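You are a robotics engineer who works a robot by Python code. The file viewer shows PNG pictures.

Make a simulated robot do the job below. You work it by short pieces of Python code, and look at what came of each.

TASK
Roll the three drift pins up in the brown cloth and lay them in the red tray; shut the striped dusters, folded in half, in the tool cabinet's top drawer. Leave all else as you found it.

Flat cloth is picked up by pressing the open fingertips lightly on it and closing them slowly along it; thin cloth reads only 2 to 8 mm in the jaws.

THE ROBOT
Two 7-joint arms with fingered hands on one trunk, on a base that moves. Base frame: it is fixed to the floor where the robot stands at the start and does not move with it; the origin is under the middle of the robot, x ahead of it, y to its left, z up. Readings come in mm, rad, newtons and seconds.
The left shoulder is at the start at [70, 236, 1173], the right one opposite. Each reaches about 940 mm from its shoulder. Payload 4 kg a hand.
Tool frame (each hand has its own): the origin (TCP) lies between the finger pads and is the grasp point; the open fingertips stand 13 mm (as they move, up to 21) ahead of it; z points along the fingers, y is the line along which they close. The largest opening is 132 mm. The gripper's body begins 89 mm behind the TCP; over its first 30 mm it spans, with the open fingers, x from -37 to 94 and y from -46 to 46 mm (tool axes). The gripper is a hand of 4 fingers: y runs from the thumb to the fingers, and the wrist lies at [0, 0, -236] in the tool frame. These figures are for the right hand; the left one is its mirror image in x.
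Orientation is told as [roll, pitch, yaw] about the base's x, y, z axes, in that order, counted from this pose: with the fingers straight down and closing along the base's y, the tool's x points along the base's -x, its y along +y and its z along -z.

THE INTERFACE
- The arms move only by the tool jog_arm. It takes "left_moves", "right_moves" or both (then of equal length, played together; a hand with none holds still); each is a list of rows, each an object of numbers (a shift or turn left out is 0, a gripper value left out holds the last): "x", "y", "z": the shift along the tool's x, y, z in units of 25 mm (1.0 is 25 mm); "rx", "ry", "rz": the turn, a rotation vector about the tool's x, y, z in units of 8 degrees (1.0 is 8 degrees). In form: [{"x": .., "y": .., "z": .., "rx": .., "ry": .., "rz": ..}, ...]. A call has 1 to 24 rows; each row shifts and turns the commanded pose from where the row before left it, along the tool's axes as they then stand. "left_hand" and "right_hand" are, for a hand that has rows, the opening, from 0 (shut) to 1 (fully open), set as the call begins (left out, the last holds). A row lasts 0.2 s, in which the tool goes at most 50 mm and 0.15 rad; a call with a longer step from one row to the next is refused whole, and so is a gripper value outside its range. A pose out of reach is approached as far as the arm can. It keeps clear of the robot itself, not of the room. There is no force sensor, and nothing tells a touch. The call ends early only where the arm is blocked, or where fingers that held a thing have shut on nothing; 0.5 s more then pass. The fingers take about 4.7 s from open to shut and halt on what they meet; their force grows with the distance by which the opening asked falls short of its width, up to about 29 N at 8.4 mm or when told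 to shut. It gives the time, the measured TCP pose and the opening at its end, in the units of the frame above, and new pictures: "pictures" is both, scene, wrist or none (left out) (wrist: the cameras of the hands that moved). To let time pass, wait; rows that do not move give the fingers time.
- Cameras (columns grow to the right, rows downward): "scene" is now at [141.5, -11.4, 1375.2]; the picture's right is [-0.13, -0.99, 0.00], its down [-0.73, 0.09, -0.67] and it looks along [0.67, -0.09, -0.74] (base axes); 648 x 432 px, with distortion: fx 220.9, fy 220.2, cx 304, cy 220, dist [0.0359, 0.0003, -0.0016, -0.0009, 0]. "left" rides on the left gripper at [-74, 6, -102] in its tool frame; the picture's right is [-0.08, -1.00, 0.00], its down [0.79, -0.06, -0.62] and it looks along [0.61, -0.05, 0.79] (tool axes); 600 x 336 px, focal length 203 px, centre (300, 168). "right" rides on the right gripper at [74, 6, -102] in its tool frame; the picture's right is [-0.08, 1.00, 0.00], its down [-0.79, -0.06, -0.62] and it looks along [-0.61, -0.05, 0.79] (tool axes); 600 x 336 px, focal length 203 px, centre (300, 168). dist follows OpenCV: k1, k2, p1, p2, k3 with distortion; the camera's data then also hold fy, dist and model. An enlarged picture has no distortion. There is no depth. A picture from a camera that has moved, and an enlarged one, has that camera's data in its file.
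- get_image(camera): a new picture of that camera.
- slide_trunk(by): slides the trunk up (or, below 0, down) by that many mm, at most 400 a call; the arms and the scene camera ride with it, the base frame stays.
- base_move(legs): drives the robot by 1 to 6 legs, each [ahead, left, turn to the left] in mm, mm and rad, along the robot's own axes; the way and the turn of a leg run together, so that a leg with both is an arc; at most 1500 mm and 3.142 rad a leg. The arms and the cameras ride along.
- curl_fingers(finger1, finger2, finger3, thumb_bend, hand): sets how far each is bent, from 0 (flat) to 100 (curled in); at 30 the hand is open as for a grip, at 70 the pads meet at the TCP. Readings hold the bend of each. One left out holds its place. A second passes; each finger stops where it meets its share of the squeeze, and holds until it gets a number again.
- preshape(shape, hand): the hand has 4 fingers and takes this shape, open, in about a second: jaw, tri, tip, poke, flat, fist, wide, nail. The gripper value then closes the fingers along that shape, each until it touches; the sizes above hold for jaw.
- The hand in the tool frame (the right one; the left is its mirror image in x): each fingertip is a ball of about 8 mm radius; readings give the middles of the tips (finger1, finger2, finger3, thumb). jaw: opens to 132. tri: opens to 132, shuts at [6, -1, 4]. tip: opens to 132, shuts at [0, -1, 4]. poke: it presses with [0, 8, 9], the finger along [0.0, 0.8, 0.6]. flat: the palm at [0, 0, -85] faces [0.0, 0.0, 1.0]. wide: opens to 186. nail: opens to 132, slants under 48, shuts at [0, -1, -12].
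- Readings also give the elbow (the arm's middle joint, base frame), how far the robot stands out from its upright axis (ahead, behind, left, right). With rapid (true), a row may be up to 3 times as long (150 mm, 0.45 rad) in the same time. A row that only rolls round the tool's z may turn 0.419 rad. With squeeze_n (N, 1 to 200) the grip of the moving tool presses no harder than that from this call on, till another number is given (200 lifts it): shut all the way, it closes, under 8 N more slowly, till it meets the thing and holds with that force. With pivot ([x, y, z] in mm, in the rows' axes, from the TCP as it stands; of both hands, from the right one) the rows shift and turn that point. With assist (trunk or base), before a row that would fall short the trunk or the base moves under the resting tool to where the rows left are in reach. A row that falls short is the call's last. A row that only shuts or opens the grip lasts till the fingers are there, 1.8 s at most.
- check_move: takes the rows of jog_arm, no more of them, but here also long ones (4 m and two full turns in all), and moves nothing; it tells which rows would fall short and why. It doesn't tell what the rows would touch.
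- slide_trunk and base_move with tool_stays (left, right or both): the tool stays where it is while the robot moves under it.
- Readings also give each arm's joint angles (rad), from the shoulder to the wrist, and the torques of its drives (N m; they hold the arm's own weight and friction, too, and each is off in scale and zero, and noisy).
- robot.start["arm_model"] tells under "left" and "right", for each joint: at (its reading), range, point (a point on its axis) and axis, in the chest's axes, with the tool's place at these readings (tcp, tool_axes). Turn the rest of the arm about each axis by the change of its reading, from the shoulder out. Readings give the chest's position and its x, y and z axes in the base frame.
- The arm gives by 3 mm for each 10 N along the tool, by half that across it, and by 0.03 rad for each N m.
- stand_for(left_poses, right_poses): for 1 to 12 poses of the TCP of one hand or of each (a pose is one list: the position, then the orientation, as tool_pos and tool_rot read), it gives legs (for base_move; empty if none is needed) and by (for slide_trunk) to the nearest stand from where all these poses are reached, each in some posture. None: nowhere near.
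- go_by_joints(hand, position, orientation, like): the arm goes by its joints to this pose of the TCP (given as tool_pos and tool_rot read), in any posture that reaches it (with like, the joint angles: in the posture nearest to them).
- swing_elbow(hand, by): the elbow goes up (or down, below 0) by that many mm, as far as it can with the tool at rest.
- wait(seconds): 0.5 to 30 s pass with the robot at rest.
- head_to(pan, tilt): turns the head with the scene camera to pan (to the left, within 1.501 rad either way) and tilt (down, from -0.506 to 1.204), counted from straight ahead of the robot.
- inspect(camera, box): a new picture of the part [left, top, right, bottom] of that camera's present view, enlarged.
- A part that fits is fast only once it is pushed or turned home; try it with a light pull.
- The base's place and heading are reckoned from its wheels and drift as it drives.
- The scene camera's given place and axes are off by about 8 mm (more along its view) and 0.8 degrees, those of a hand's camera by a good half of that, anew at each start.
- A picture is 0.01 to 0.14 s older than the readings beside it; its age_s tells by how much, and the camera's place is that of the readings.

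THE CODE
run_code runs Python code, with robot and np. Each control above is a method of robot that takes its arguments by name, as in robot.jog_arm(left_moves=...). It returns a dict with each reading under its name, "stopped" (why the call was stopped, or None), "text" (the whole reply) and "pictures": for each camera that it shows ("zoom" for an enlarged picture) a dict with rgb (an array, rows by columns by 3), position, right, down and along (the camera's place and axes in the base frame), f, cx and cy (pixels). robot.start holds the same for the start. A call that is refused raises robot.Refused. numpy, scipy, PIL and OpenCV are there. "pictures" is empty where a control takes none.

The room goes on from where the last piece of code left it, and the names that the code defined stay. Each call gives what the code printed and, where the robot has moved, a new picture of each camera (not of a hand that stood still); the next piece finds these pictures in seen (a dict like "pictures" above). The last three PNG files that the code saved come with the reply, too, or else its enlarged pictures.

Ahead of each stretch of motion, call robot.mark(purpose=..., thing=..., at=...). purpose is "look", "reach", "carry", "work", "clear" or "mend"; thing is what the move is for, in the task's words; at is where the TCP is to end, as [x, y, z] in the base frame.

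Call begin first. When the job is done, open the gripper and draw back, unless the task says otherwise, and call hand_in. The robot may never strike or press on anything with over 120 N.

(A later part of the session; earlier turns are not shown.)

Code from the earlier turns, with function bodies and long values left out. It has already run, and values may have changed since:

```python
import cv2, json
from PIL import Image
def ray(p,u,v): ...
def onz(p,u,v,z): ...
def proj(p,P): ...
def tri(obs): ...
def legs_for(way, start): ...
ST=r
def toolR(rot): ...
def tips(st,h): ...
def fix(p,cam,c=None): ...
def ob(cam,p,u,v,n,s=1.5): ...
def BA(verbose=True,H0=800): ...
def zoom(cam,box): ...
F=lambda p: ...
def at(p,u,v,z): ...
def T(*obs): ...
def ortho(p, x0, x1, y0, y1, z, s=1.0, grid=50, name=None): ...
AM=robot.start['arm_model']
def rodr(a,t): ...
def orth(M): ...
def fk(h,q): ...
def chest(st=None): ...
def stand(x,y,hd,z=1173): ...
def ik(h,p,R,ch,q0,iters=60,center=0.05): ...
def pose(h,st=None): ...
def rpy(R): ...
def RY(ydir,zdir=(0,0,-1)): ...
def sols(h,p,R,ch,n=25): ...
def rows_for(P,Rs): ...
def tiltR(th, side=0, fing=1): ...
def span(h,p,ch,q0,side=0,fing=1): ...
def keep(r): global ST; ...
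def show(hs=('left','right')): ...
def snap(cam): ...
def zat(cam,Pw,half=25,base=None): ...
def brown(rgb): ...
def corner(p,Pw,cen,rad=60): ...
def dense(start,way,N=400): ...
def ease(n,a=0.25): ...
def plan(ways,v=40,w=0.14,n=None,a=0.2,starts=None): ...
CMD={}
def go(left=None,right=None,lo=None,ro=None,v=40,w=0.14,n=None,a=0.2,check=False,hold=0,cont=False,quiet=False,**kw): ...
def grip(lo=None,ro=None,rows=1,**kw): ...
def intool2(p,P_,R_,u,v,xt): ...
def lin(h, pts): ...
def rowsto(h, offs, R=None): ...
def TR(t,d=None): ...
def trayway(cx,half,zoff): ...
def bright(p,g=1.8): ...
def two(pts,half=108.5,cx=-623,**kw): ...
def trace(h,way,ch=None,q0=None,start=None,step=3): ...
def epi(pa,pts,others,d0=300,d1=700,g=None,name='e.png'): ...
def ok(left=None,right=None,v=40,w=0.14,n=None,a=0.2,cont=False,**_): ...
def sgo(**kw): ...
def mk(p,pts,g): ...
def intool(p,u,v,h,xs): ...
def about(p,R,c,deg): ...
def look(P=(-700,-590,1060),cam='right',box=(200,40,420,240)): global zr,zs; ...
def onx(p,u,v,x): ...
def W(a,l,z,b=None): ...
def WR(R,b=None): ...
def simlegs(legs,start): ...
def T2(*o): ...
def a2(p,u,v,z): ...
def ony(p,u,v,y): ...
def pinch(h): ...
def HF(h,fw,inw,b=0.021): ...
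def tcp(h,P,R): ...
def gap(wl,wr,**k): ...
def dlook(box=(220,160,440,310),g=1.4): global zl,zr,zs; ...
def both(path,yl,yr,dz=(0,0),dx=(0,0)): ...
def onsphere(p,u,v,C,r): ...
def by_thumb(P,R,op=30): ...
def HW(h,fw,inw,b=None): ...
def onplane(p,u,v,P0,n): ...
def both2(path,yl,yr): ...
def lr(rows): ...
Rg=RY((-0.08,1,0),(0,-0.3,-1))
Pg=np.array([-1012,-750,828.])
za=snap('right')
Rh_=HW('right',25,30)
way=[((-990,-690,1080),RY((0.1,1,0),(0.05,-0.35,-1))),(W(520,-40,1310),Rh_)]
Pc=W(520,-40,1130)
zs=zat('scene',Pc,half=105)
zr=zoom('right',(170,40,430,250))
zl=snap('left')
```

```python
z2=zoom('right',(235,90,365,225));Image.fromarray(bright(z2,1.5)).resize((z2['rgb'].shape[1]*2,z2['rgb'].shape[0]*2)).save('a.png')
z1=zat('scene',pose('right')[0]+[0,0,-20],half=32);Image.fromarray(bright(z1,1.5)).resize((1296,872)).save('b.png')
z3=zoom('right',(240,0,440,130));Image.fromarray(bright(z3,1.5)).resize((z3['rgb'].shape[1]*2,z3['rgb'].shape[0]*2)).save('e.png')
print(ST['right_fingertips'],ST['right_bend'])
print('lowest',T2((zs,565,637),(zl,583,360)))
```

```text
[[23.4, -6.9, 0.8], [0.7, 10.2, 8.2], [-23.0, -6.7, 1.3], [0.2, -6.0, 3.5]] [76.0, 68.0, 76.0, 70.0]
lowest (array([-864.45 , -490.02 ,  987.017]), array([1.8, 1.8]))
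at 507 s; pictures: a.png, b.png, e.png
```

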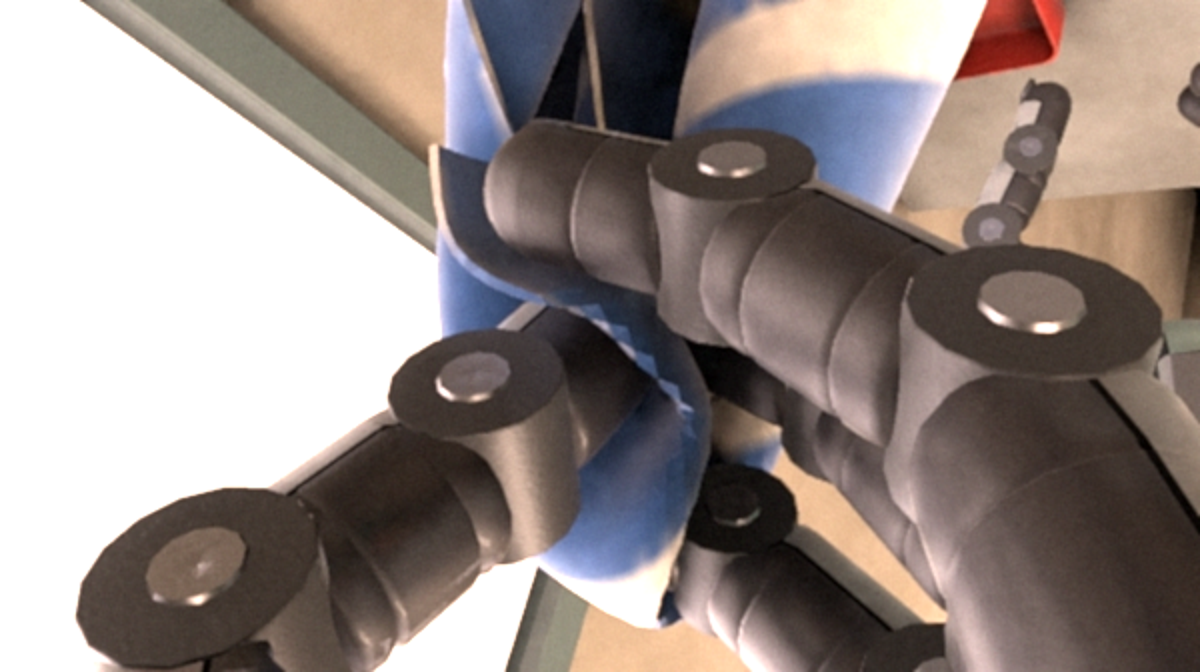

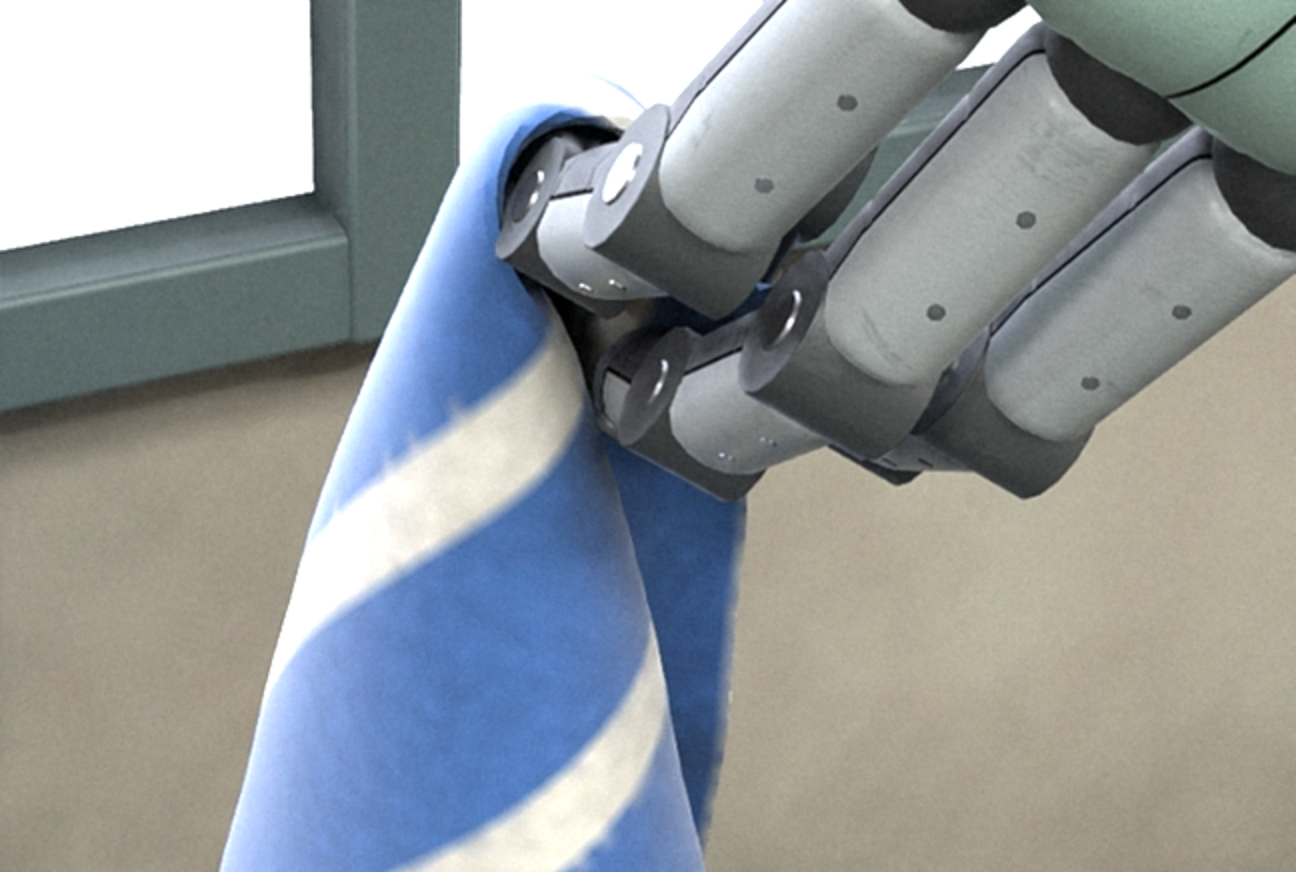

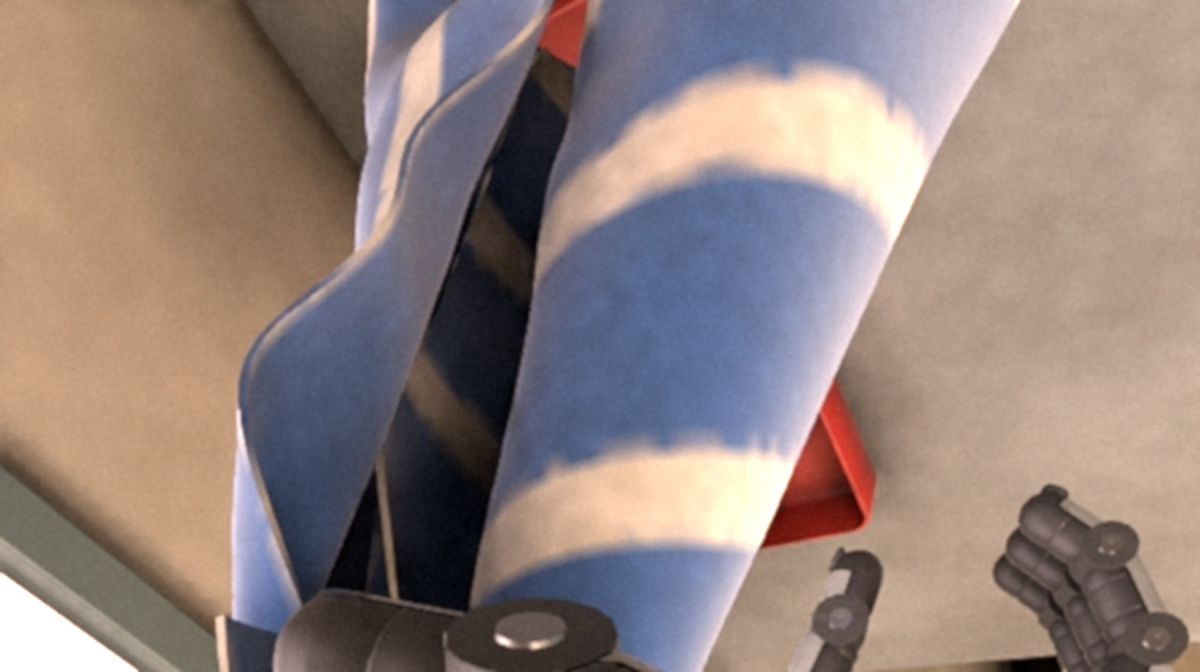

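```python
C=np.array([-864,-490,987.])
zs=zat('scene',C+[-20,0,25],half=28);Image.fromarray(bright(zs,1.4)).resize((1296,872)).save('a.png')
zl=zoom('left',(250,160,410,280));Image.fromarray(bright(zl,1.4)).resize((zl['rgb'].shape[1]*2,zl['rgb'].shape[0]*2)).save('b.png');print(zl['rgb'].shape)
```

```text
(336, 600, 3)
at 507 s; pictures: a.png, b.png
```

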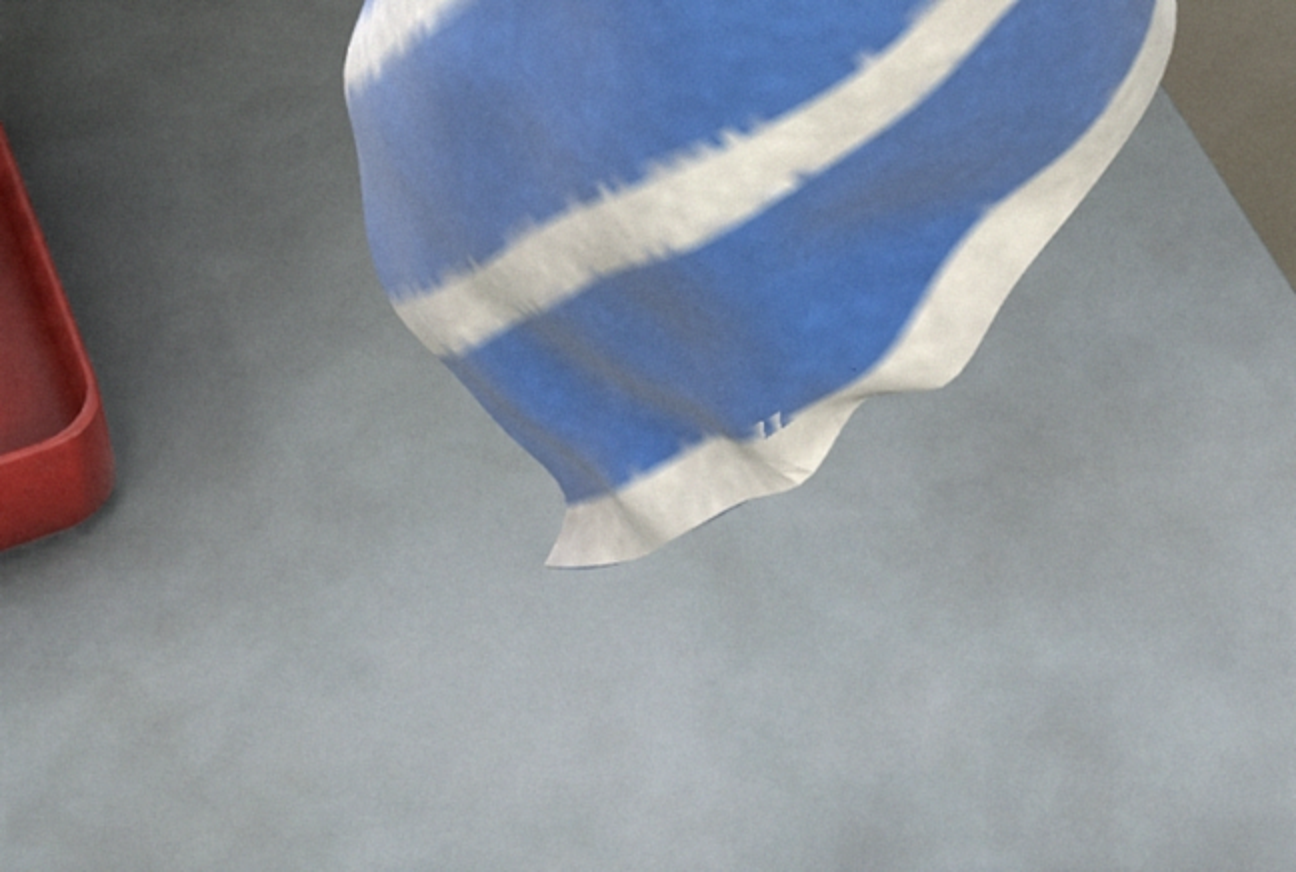

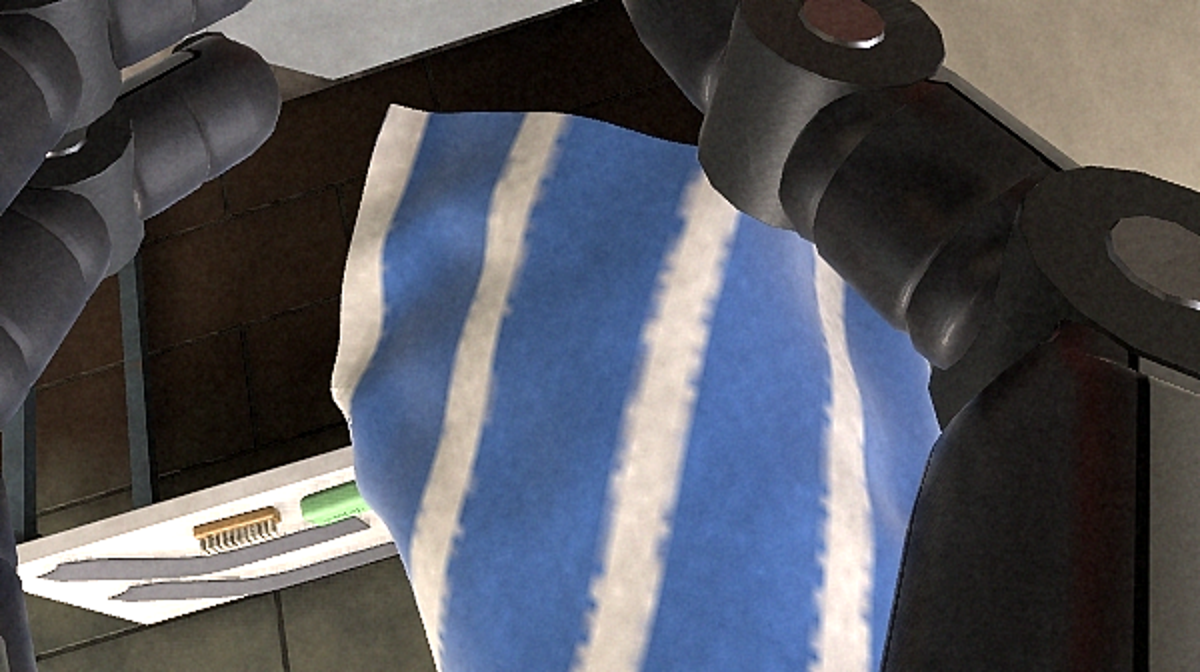

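```python
pts={'C':((545,567),(392,104)),'w_in':((568,503),(430,113)),'s5a':((448,358),(527,113)),'s5b':((393,302),(568,116)),'kink':((805,480),(333,388)),'s4':((347,85),(702,160))}
Q={}
for k,(a,b) in pts.items():
    Q[k],e=T2((zs,*a),(zl,*b));print(k,Q[k].round(1),e,np.linalg.norm(Q[k]-Q['C']).round(0))
epi(zs,[(322,277),(402,240),(472,192),(310,245)],[zl],d0=500,d1=800)
```

```text
C [-862.8 -492.5  985.8] [2.4 2.4] 0.0
w_in [-871.  -501.8  988. ] [2.1 2.1] 13.0
s5a [-858.8 -529.2 1005. ] [2.3 2.3] 42.0
s5b [-852.4 -539.4 1013.3] [2.5 2.5] 55.0
kink [-893.9 -452.5 1050.4] [1.9 1.9] 82.0
s4 [-856.  -569.3 1037. ] [0.4 0.4] 93.0
at 507 s; pictures: e.png
```

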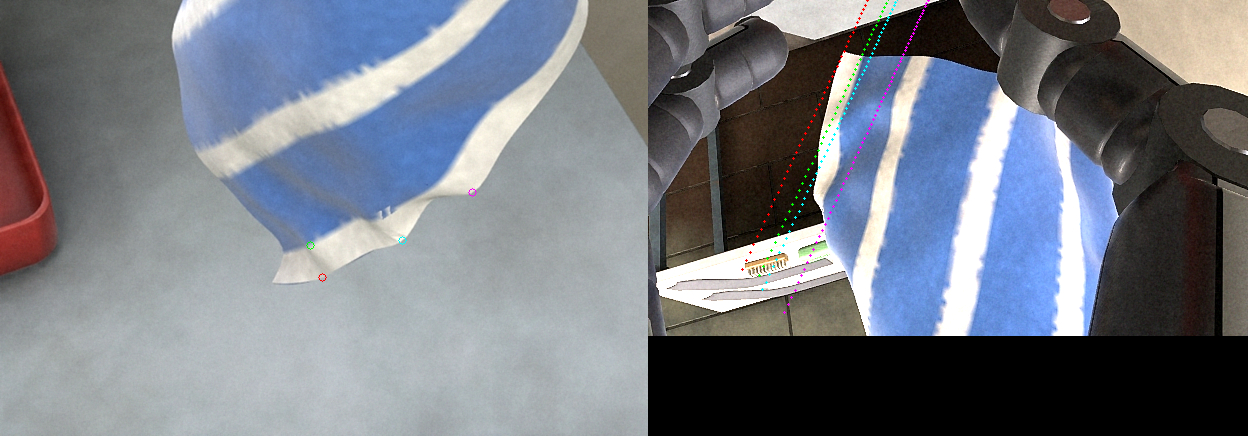

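```python
u=(Q['s5a']-Q['C']);u/=np.linalg.norm(u);v_=Q['kink']-Q['C'];v_/=np.linalg.norm(v_);n=-np.cross(u,v_);n/=np.linalg.norm(n)
Pp=Q['C']+21*u+21*v_-3*n;pr,Rr_=pose('right');print(u.round(2),v_.round(2),n.round(2),Pp.round(0))
hz=np.cross(n,[0,0,1.]);hz/=np.linalg.norm(hz);print(hz.round(2))
for ang in (-40,-55,-70):
  for Pn in (W(540,-60,1330),W(580,-20,1330)):
    Z=rodr([0,0,1],np.radians(ang));Pp2=Pn+Z@(Pp-pr);Rl=RY(Z@n,Z@hz)
    print(ang,Pn.round(),Pp2.round(),Rl[:,2].round(2))
    trace('right',[(Pn,Z@Rr_)]);trace('left',[(Pp2-75*Rl[:,2],Rl),(Pp2,Rl)])
```

```text
[ 0.1  -0.88  0.46] [-0.38  0.49  0.79] [0.92 0.25 0.29] [-872. -502. 1011.]
[ 0.26 -0.96  0.  ]
-40 [-958. -521. 1330.] [-907. -556. 1032.] [-0.42 -0.91  0.  ]
right worst 0.0 margin 0.21 q [ 2.54  0.46 -1.81  1.96 -1.26  0.25  0.79] elbow [-1132.  -145.  1565.]
left worst 179.3 margin 0.0 q [ 1.94 -0.4  -2.57  1.93 -1.47 -1.07 -0.74] elbow [-762. -419. 1391.]
-40 [-936. -574. 1330.] [-885. -608. 1032.] [-0.42 -0.91  0.  ]
right worst 0.0 margin 0.24 q [ 2.49  0.32 -1.84  1.77 -1.23  0.24  0.74] elbow [-1098.  -185.  1565.]
left worst 147.0 margin 0.0 q [ 1.97 -0.4  -2.57  1.91 -1.47 -0.99 -0.74] elbow [-762. -417. 1399.]
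-55 [-958. -521. 1330.] [-917. -568. 1032.] [-0.64 -0.77  0.  ]
right worst 0.0 margin 0.17 q [ 2.62  0.3  -1.9   1.9  -1.29  0.31  1.05] elbow [-1079.  -154.  1592.]
left worst 140.0 margin 0.0 q [ 1.93 -0.4  -2.57  1.96 -1.47 -1.25 -0.77] elbow [-763. -420. 1387.]
-55 [-936. -574. 1330.] [-896. -620. 1032.] [-0.64 -0.77  0.  ]
right worst 0.0 margin 0.19 q [ 2.56  0.16 -1.93  1.69 -1.27  0.3   0.99] elbow [-1044.  -192.  1586.]
left worst 129.4 margin 0.0 q [ 1.73  0.   -2.54  1.94 -1.19 -1.75 -1.29] elbow [-656. -513. 1330.]
-70 [-958. -521. 1330.] [-931. -576. 1032.] [-0.82 -0.58  0.  ]
right worst 0.0 margin 0.14 q [ 2.69  0.13 -2.    1.8  -1.33  0.41  1.26] elbow [-1021.  -163.  1608.]
left worst 41.8 margin 0.0 q [ 1.69 -0.09 -2.57  1.94 -1.47 -1.88 -0.99] elbow [-685. -499. 1317.]
-70 [-936. -574. 1330.] [-909. -629. 1032.] [-0.82 -0.58  0.  ]
right worst 0.0 margin 0.15 q [ 2.62 -0.01 -2.04  1.57 -1.31  0.42  1.19] elbow [-984. -202. 1595.]
left worst 62.9 margin 0.0 q [ 1.68 -0.02 -2.56  1.9  -1.47 -1.91 -0.99] elbow [-662. -511. 1312.]
at 507 s; pictures: none, as the robot has not moved
```

```python
import io,contextlib
def okq(**kw):
    s=io.StringIO()
    with contextlib.redirect_stdout(s): g=ok(**kw)
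    return g, s.getvalue()[:230].strip()
for ang,sg in ((-55,1),(-70,1),(-90,1),(60,-1),(75,-1),(90,-1)):
  for pitch in (0,15):
    Pn=W(560,-60,1330)
    Z=rodr([0,0,1],np.radians(ang));Pp2=Pn+Z@(Pp-pr);up=np.cross(hz,n);up*=np.sign(up[2])
    Rl=RY(Z@n,Z@(sg*hz*np.cos(np.radians(pitch))-up*np.sin(np.radians(pitch))))
    print(ang,pitch,Pp2.round(),Rl[:,2].round(2),okq(left=[(Pp2-75*Rl[:,2],Rl),(Pp2,Rl)]),okq(right=[(Pn,Z@Rr_)])[0])
```

```text
-55 0 [-925. -586. 1032.] [-0.64 -0.77  0.  ] (False, "CHECK: ['left hand would fall short: row 6, 7, 8, 9, 10, 17, 18, 19, 20 (row 6: joint 4, 5 at its end (1 is at the shoulder); short by 6.0 mm and 0.105 rad; another posture of the arm reaches the last pose; with assist the robot l") True
-55 15 [-925. -586. 1032.] [-0.56 -0.79 -0.25] (False, "CHECK: ['left hand would fall short: row 7, 8, 10, 19 (row 7: joint 4, 5 at its end (1 is at the shoulder); short by 8.0 mm and 0.14 rad; another posture of the arm reaches the last pose; with assist the robot looks for a place fr") True
-70 0 [-938. -595. 1032.] [-0.82 -0.58  0.  ] (False, "CHECK: ['left hand would fall short: row 5, 6, 7, 8, 9, 10, 11, 12, 21, 22, 23, 24 (row 5: joint 4, 5 at its end (1 is at the shoulder); short by 3.0 mm and 0.07 rad; another posture of the arm reaches the last pose; with assist t") True
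-70 15 [-938. -595. 1032.] [-0.75 -0.62 -0.25] (False, "CHECK: ['left hand would fall short: row 6, 7, 8, 9, 10, 12 (row 6: joint 4, 5 at its end (1 is at the shoulder); short by 4.0 mm and 0.105 rad; another posture of the arm reaches the last pose; with assist the robot looks for a p") True
-90 0 [-959. -601. 1032.] [-0.96 -0.26  0.  ] (False, "CHECK: ['left hand would fall short: row 3, 4, 5, 6, 7, 8, 9, 10, 11, 12, 13 (row 3: joint 4 at its end (1 is at the shoulder); short by 12.0 mm and 0.279 rad; another posture of the arm reaches the last pose; with assist the robo") True
-90 15 [-959. -601. 1032.] [-0.91 -0.33 -0.25] (False, "CHECK: ['left hand would fall short: row 3, 4, 5, 6, 7, 8, 9, 10, 11, 12, 13 (row 3: joint 4, 5 at its end (1 is at the shoulder); short by 4.0 mm and 0.14 rad; another posture of the arm reaches the last pose; with assist the rob") True
60 0 [-940. -484. 1032.] [-0.97  0.26  0.  ] (True, '') True
60 15 [-940. -484. 1032.] [-0.91  0.32 -0.25] (True, '') True
75 0 [-956. -479. 1032.] [-1. -0.  0.] (True, '') True
75 15 [-956. -479. 1032.] [-0.97  0.07 -0.25] (True, '') True
90 0 [-972. -479. 1032.] [-0.96 -0.26  0.  ] (False, "CHECK: ['left hand would fall short: row 5 (row 5: joint 4 at its end (1 is at the shoulder); short by 10.0 mm and 0.07 rad; another posture of the arm reaches the last pose; with assist the robot looks for a place from which the") True
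90 15 [-972. -479. 1032.] [-0.95 -0.18 -0.25] (True, '') True
at 507 s; pictures: scene
```

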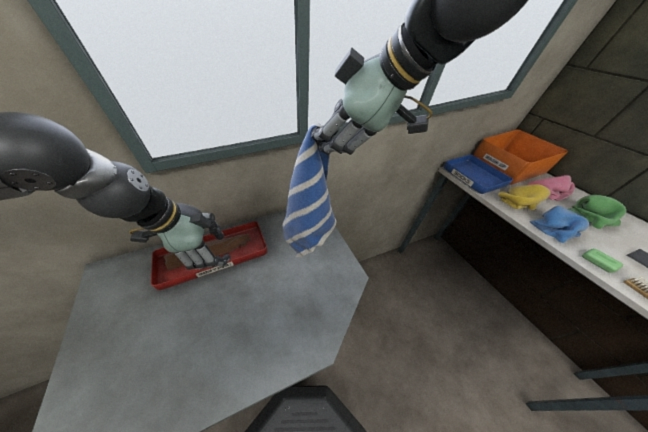

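```python
for ang in (55,65,75):
  for pitch in (-10,-20,-30):
   for Pn in (W(560,-60,1335),W(560,-110,1335)):
    Z=rodr([0,0,1],np.radians(ang));Pp2=Pn+Z@(Pp-pr)
    Rl=RY(Z@n,Z@(-hz*np.cos(np.radians(pitch))-up*np.sin(np.radians(pitch))))
    print(ang,pitch,Pp2.round(),Rl[:,2].round(2),okq(left=[(Pp2-120*Rl[:,2],Rl),(Pp2,Rl)])[1][:120],okq(right=[(Pn,Z@Rr_)])[0])
```

```text
55 -10 [-935. -486. 1037.] [-0.94  0.29  0.17]  True
55 -10 [-982. -467. 1037.] [-0.94  0.29  0.17]  True
55 -20 [-935. -486. 1037.] [-0.92  0.23  0.33]  True
55 -20 [-982. -467. 1037.] [-0.92  0.23  0.33]  True
55 -30 [-935. -486. 1037.] [-0.86  0.16  0.48]  True
55 -30 [-982. -467. 1037.] [-0.86  0.16  0.48]  True
65 -10 [-945. -482. 1037.] [-0.98  0.12  0.17]  True
65 -10 [-991. -463. 1037.] [-0.98  0.12  0.17]  True
65 -20 [-945. -482. 1037.] [-0.94  0.06  0.33]  True
65 -20 [-991. -463. 1037.] [-0.94  0.06  0.33]  True
65 -30 [-945. -482. 1037.] [-0.88  0.    0.48]  True
65 -30 [-991. -463. 1037.] [-0.88  0.    0.48]  True
75 -10 [-956. -479. 1037.] [-0.98 -0.05  0.17]  True
75 -10 [-1002.  -460.  1037.] [-0.98 -0.05  0.17]  True
75 -20 [-956. -479. 1037.] [-0.94 -0.1   0.33]  True
75 -20 [-1002.  -460.  1037.] [-0.94 -0.1   0.33]  True
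75 -30 [-956. -479. 1037.] [-0.87 -0.15  0.48]  True
75 -30 [-1002.  -460.  1037.] [-0.87 -0.15  0.48]  True
at 507 s; pictures: scene
```

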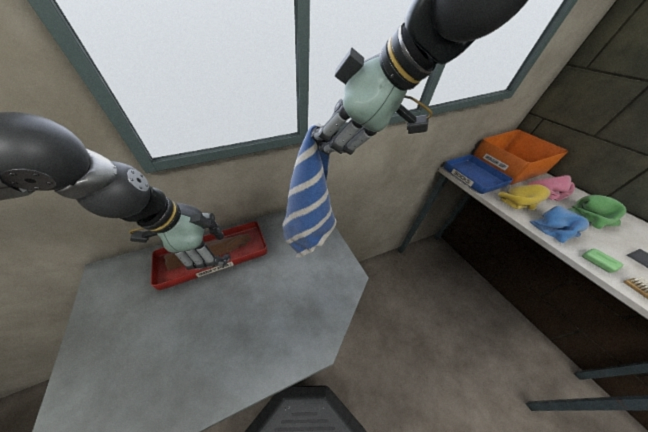

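```python
Pn=W(555,-60,1335);Z=rodr([0,0,1],np.radians(62));Pp2=Pn+Z@(Pp-pr);pitch=-20
Rl=RY(Z@n,Z@(-hz*np.cos(np.radians(pitch))-up*np.sin(np.radians(pitch))))
robot.mark(purpose='reach',thing='blue striped duster',at=Pp2.round().tolist())
CMD.clear()
sgo(left=[(Pp2-105*Rl[:,2],Rl)],right=[(Pn,Z@Rr_)],lo=50,w=0.11)
keep(robot.wait(seconds=0.8))
zs=zat('scene',Pp2+[20,0,20],half=40);Image.fromarray(bright(zs,1.4)).resize((1296,872)).save('a.png')
zl=zoom('left',(170,60,430,260));Image.fromarray(bright(zl,1.4)).resize((1200,672)).save('b.png');show()
```

```text
left 18 rows -> [-841.2 -490.  1002.5] err [ 0.6  0.3 -0.3] 0.002 open 48.9 q [ 0.8   0.88 -1.83  1.71  0.8   0.72 -0.16]
right 18 rows -> [-962.2 -536.6 1334.3] err [ 1.1 -1.3 -0.7] 0.008 open 0.0 q [ 2.35  0.35 -2.1   1.19 -1.19  1.34 -1.47]
left [-841.6 -489.8 1002.7] z [-0.94  0.11  0.33] y [0.21 0.93 0.29] open 48.9 q [ 0.8   0.87 -1.83  1.71  0.8   0.72 -0.16]
right [-962.5 -536.3 1334.7] z [ 0.6   0.01 -0.8 ] y [-0.44  0.84 -0.32] open 0.0 q [ 2.35  0.35 -2.1   1.19 -1.19  1.34 -1.48]
t 512.6 base [-696.2, -45.1, -1.962] chest [-700.4, -48.8, 1299.0]
at 513 s; pictures: scene, right, left, a.png, b.png
```

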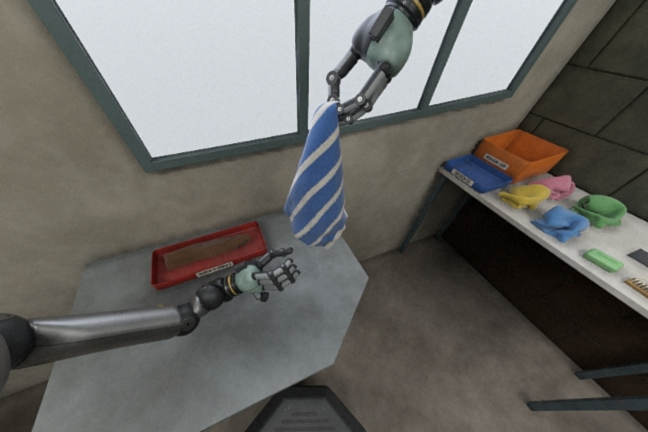

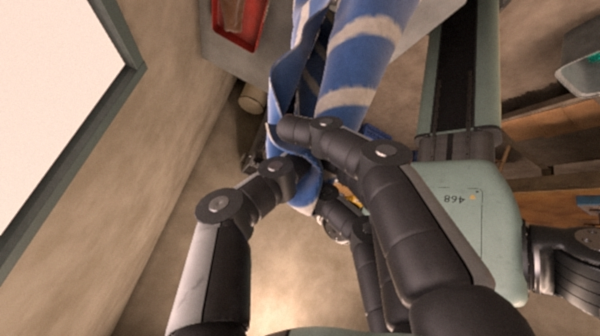

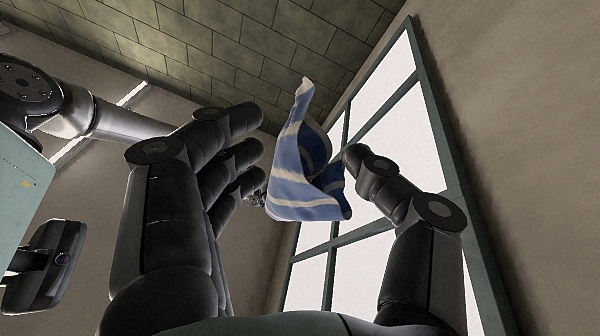

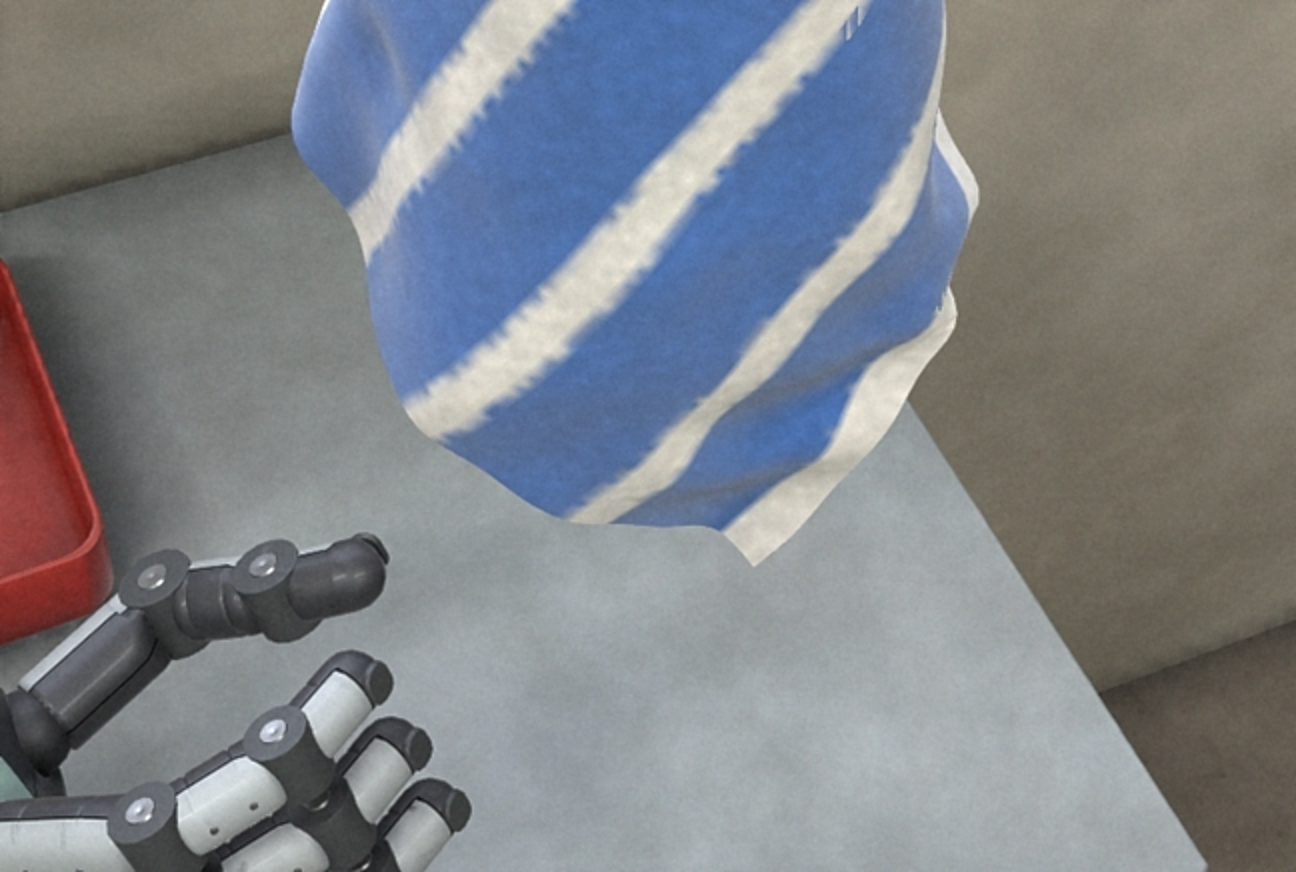

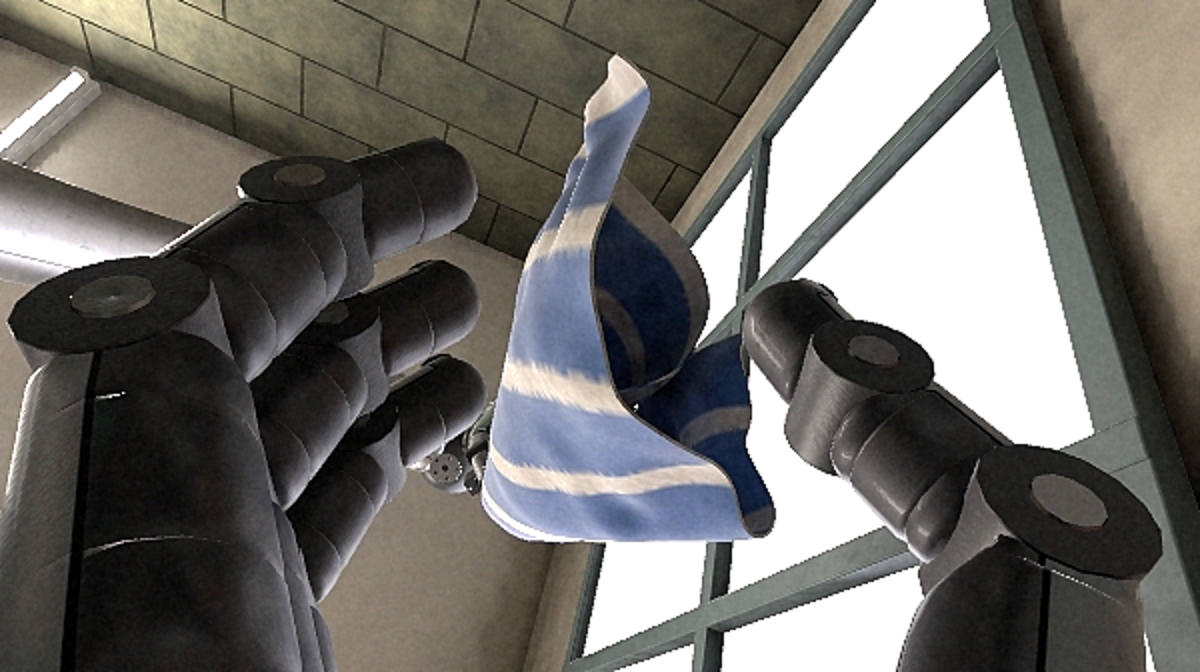

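```python
tp=tips(ST,'left');print([ (proj(F(zs),t)*2).round(0) for t in tp],[ (proj(F(zl),t)*2).round(0) for t in tp], 'ball radius px',(8*2*zs['f']/np.linalg.norm(tp[3]-zs['position'])).round(0))
im=np.array(Image.fromarray(bright(zs,1.4)).resize((1296,872)))
for t in tp: cv2.circle(im,tuple(int(x) for x in proj(F(zs),t)*2),int(8*2*zs['f']/((t-F(zs)['position'])@F(zs)['along'])),(255,0,0),1)
Image.fromarray(im[480:872,150:650]).resize((1000,784)).save('a.png')
pts={'C':((755,567),(617,55)),'w_in':((722,531),(649,88)),'s5a':((608,523),(607,205)),'s5b':((565,519),(593,245)),'s4a':((440,440),(610,380)),'s4b':((404,405),(632,413))}
P0,R0=pose('left')
for k,(a,b) in pts.items():
    Q[k],e=T2((zs,*a),(zl,*b));print(k,Q[k].round(1),e,np.linalg.norm(Q[k]-Q['C']).round(0),'tool',(R0.T@(Q[k]-P0)).round(0))
```

```text
[array([414., 780.]), array([372., 718.]), array([330., 656.]), array([339., 543.])] [array([433., 179.]), array([446., 305.]), array([452., 400.]), array([812., 328.])] ball radius px 31.0
C [-940.8 -465.4 1015.2] [4.7 4.7] 0.0 tool [-24.   5. 100.]
w_in [-937.1 -477.  1017.1] [4.6 4.6] 12.0 tool [-17.  -4.  96.]
s5a [-906.2 -479.5 1033.7] [4. 4.] 42.0 tool [ 7.  5. 72.]
s5b [-895.5 -480.7 1039. ] [3.5 3.5] 53.0 tool [15.  8. 63.]
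s4a [-871.4 -500.1 1058.1] [3. 3.] 89.0 tool [45.  0. 45.]
s4b [-866.6 -509.8 1061.9] [2.5 2.5] 98.0 tool [53. -7. 41.]
at 513 s; pictures: a.png
```

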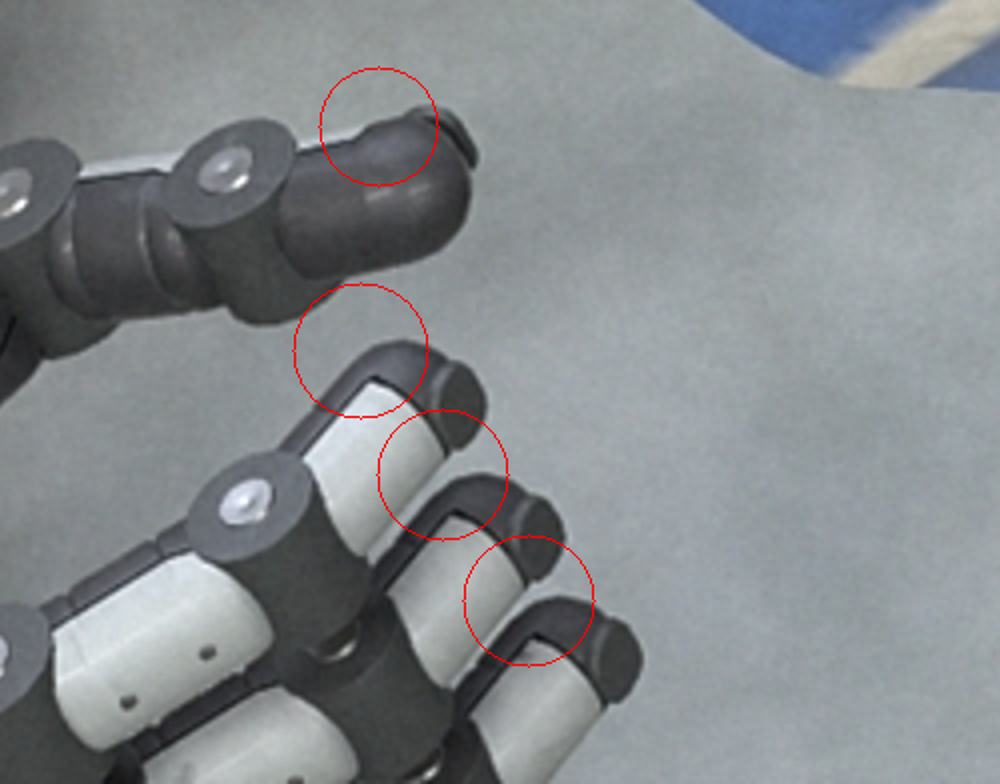

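```python
off=np.array([19,27])
for k,(a,b) in pts.items():
    Q[k],e=T2((zs,*(np.array(a)-off)),(zl,*b));print(k,Q[k].round(1),e,np.linalg.norm(Q[k]-Q['C']).round(0),'tool',(R0.T@(Q[k]-P0)).round(0))
# long edge
for a,b in (((880,440),(585,115)),((955,320),(583,150))):
    X,e=T2((zs,*(np.array(a)-off)),(zl,*b));print(X.round(),e,(R0.T@(X-P0)).round(0))
```

```text
C [-939.9 -469.  1016.9] [0.6 0.6] 0.0 tool [-21.   3.  99.]
w_in [-936.3 -480.6 1019.1] [0.5 0.5] 12.0 tool [-14.  -7.  95.]
s5a [-905.7 -482.8 1036.2] [0.1 0.1] 42.0 tool [10.  3. 72.]
s5b [-895.1 -483.9 1041.7] [0.4 0.4] 53.0 tool [19.  5. 64.]
s4a [-871.2 -503.2 1062.2] [0.5 0.5] 89.0 tool [50. -2. 46.]
s4b [-866.4 -512.9 1066.4] [0.9 0.9] 99.0 tool [58. -8. 42.]
[-968. -466. 1059.] [1.6 1.6] [  8.  11. 139.]
[-987. -471. 1088.] [1.2 1.2] [ 31.  11. 166.]
at 513 s; pictures: none, as the robot has not moved
```

```python
Pt=P0+R0@np.array([8,2,98.])
robot.mark(purpose='reach',thing='blue striped duster',at=Pt.round().tolist())
sgo(left=[(Pt,R0)],lo=36,v=25)
zs=zat('scene',Pt,half=28);Image.fromarray(bright(zs,1.4)).resize((1296,872)).save('a.png')
zl=zoom('left',(200,70,400,240));Image.fromarray(bright(zl,1.6)).resize((1200,672)).save('b.png')
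```

```text
left 5 rows -> [-932.2 -480.1 1042.3] err [-1.2 -0.5 -0.2] 0.002 open 35.7 q [ 0.9   0.72 -1.81  1.74  0.71  0.52 -0.2 ]
at 514 s; pictures: scene, left, a.png, b.png
```

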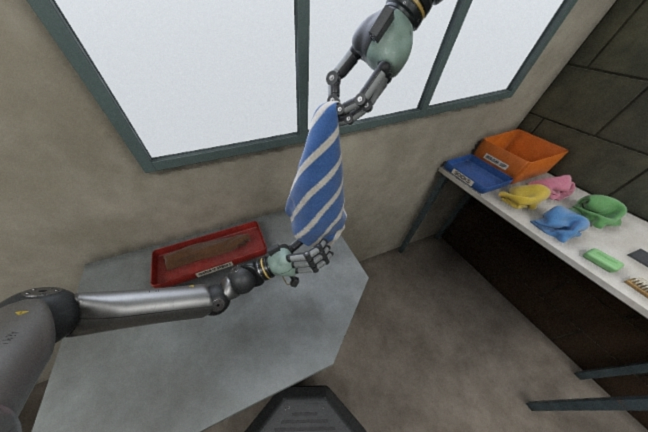

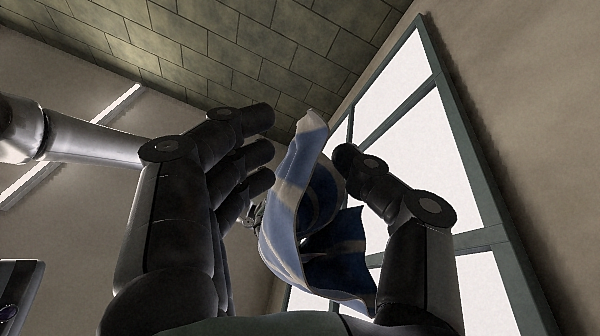

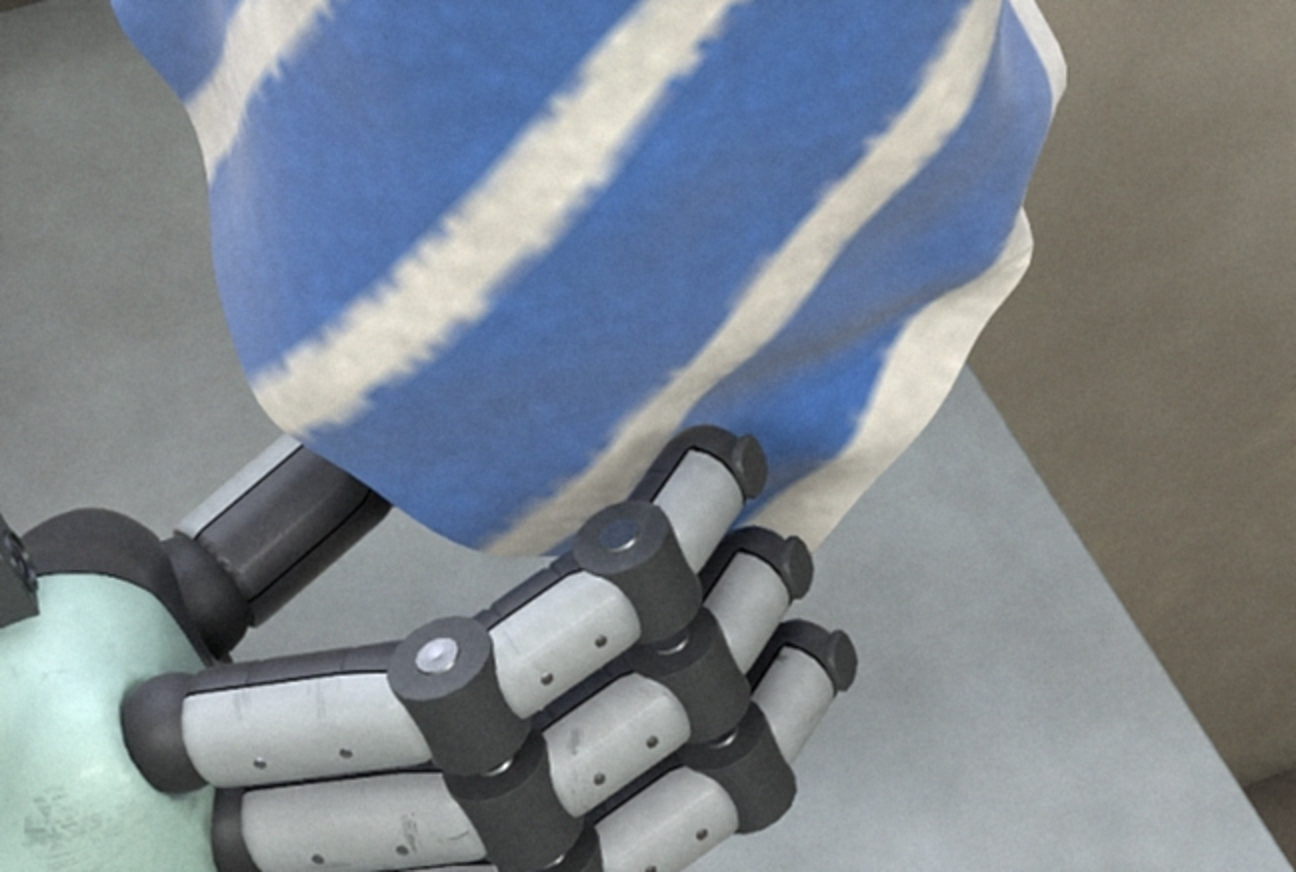

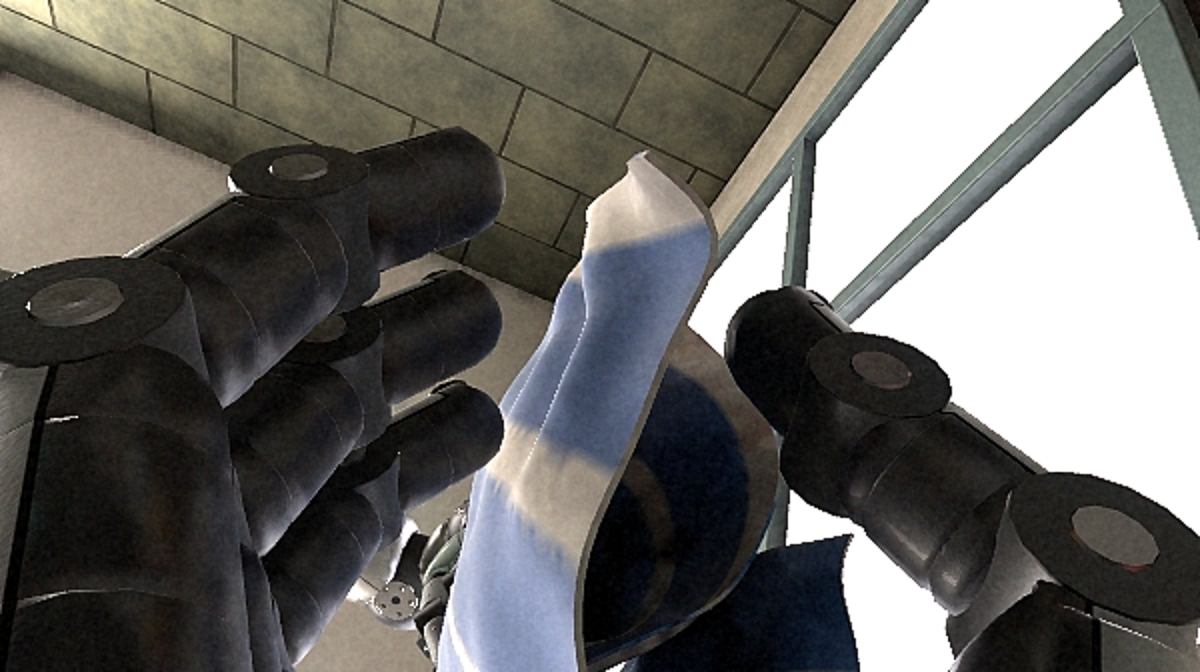

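```python
robot.mark(purpose='work',thing='blue striped duster',at=W(520,30,1335).round().tolist())
pinch('left')
wl=[(W(490,80,1180),HW('left',0,75)),(W(520,40,1335),HW('left',15,40))]
wr=[(W(545,-180,1290),HW('right',12,40)),(W(520,-200,1160),HW('right',10,55))]
print(gap(wl,wr,v=30))
sgo(left=wl,right=wr,v=30,cont=True)
zs=zat('scene',W(520,-60,1220),half=90);Image.fromarray(bright(zs,1.4)).resize((1296,872)).save('a.png')
zl=zoom('left',(200,70,400,240));Image.fromarray(bright(zl,1.6)).resize((1200,672)).save('b.png');print(ST['left_fingertips'])
```

```text
left [69.0, 70.0, 69.0, 70.0] [[-23.1, 8.4, 5.9], [0.1, 10.1, 3.9], [23.0, 9.6, 5.6], [0.5, -8.2, 3.3]] gap 18.3
[295. 290. 284. 281. 281. 283. 285. 283. 276. 267. 262. 264. 273. 284. 292.]
left 14 rows -> [-858.9 -540.8 1334.9] err [-1.4  0.3 -0.1] 0.007 open 13.7 q [ 2.35  0.78 -1.76  1.88 -0.9   0.62  0.03]
right 14 rows -> [-1079.6  -451.   1160.4] err [-0.2 -1.4  0.4] 0.007 open 0.0 q [ 1.79  1.26 -1.67  1.9  -0.82  0.71 -0.53]
[[-22.5, 7.5, 5.1], [-0.8, 9.4, 4.3], [22.7, 8.5, 4.8], [0.0, -9.0, 3.5]]
at 521 s; pictures: scene, right, left, a.png, b.png
```

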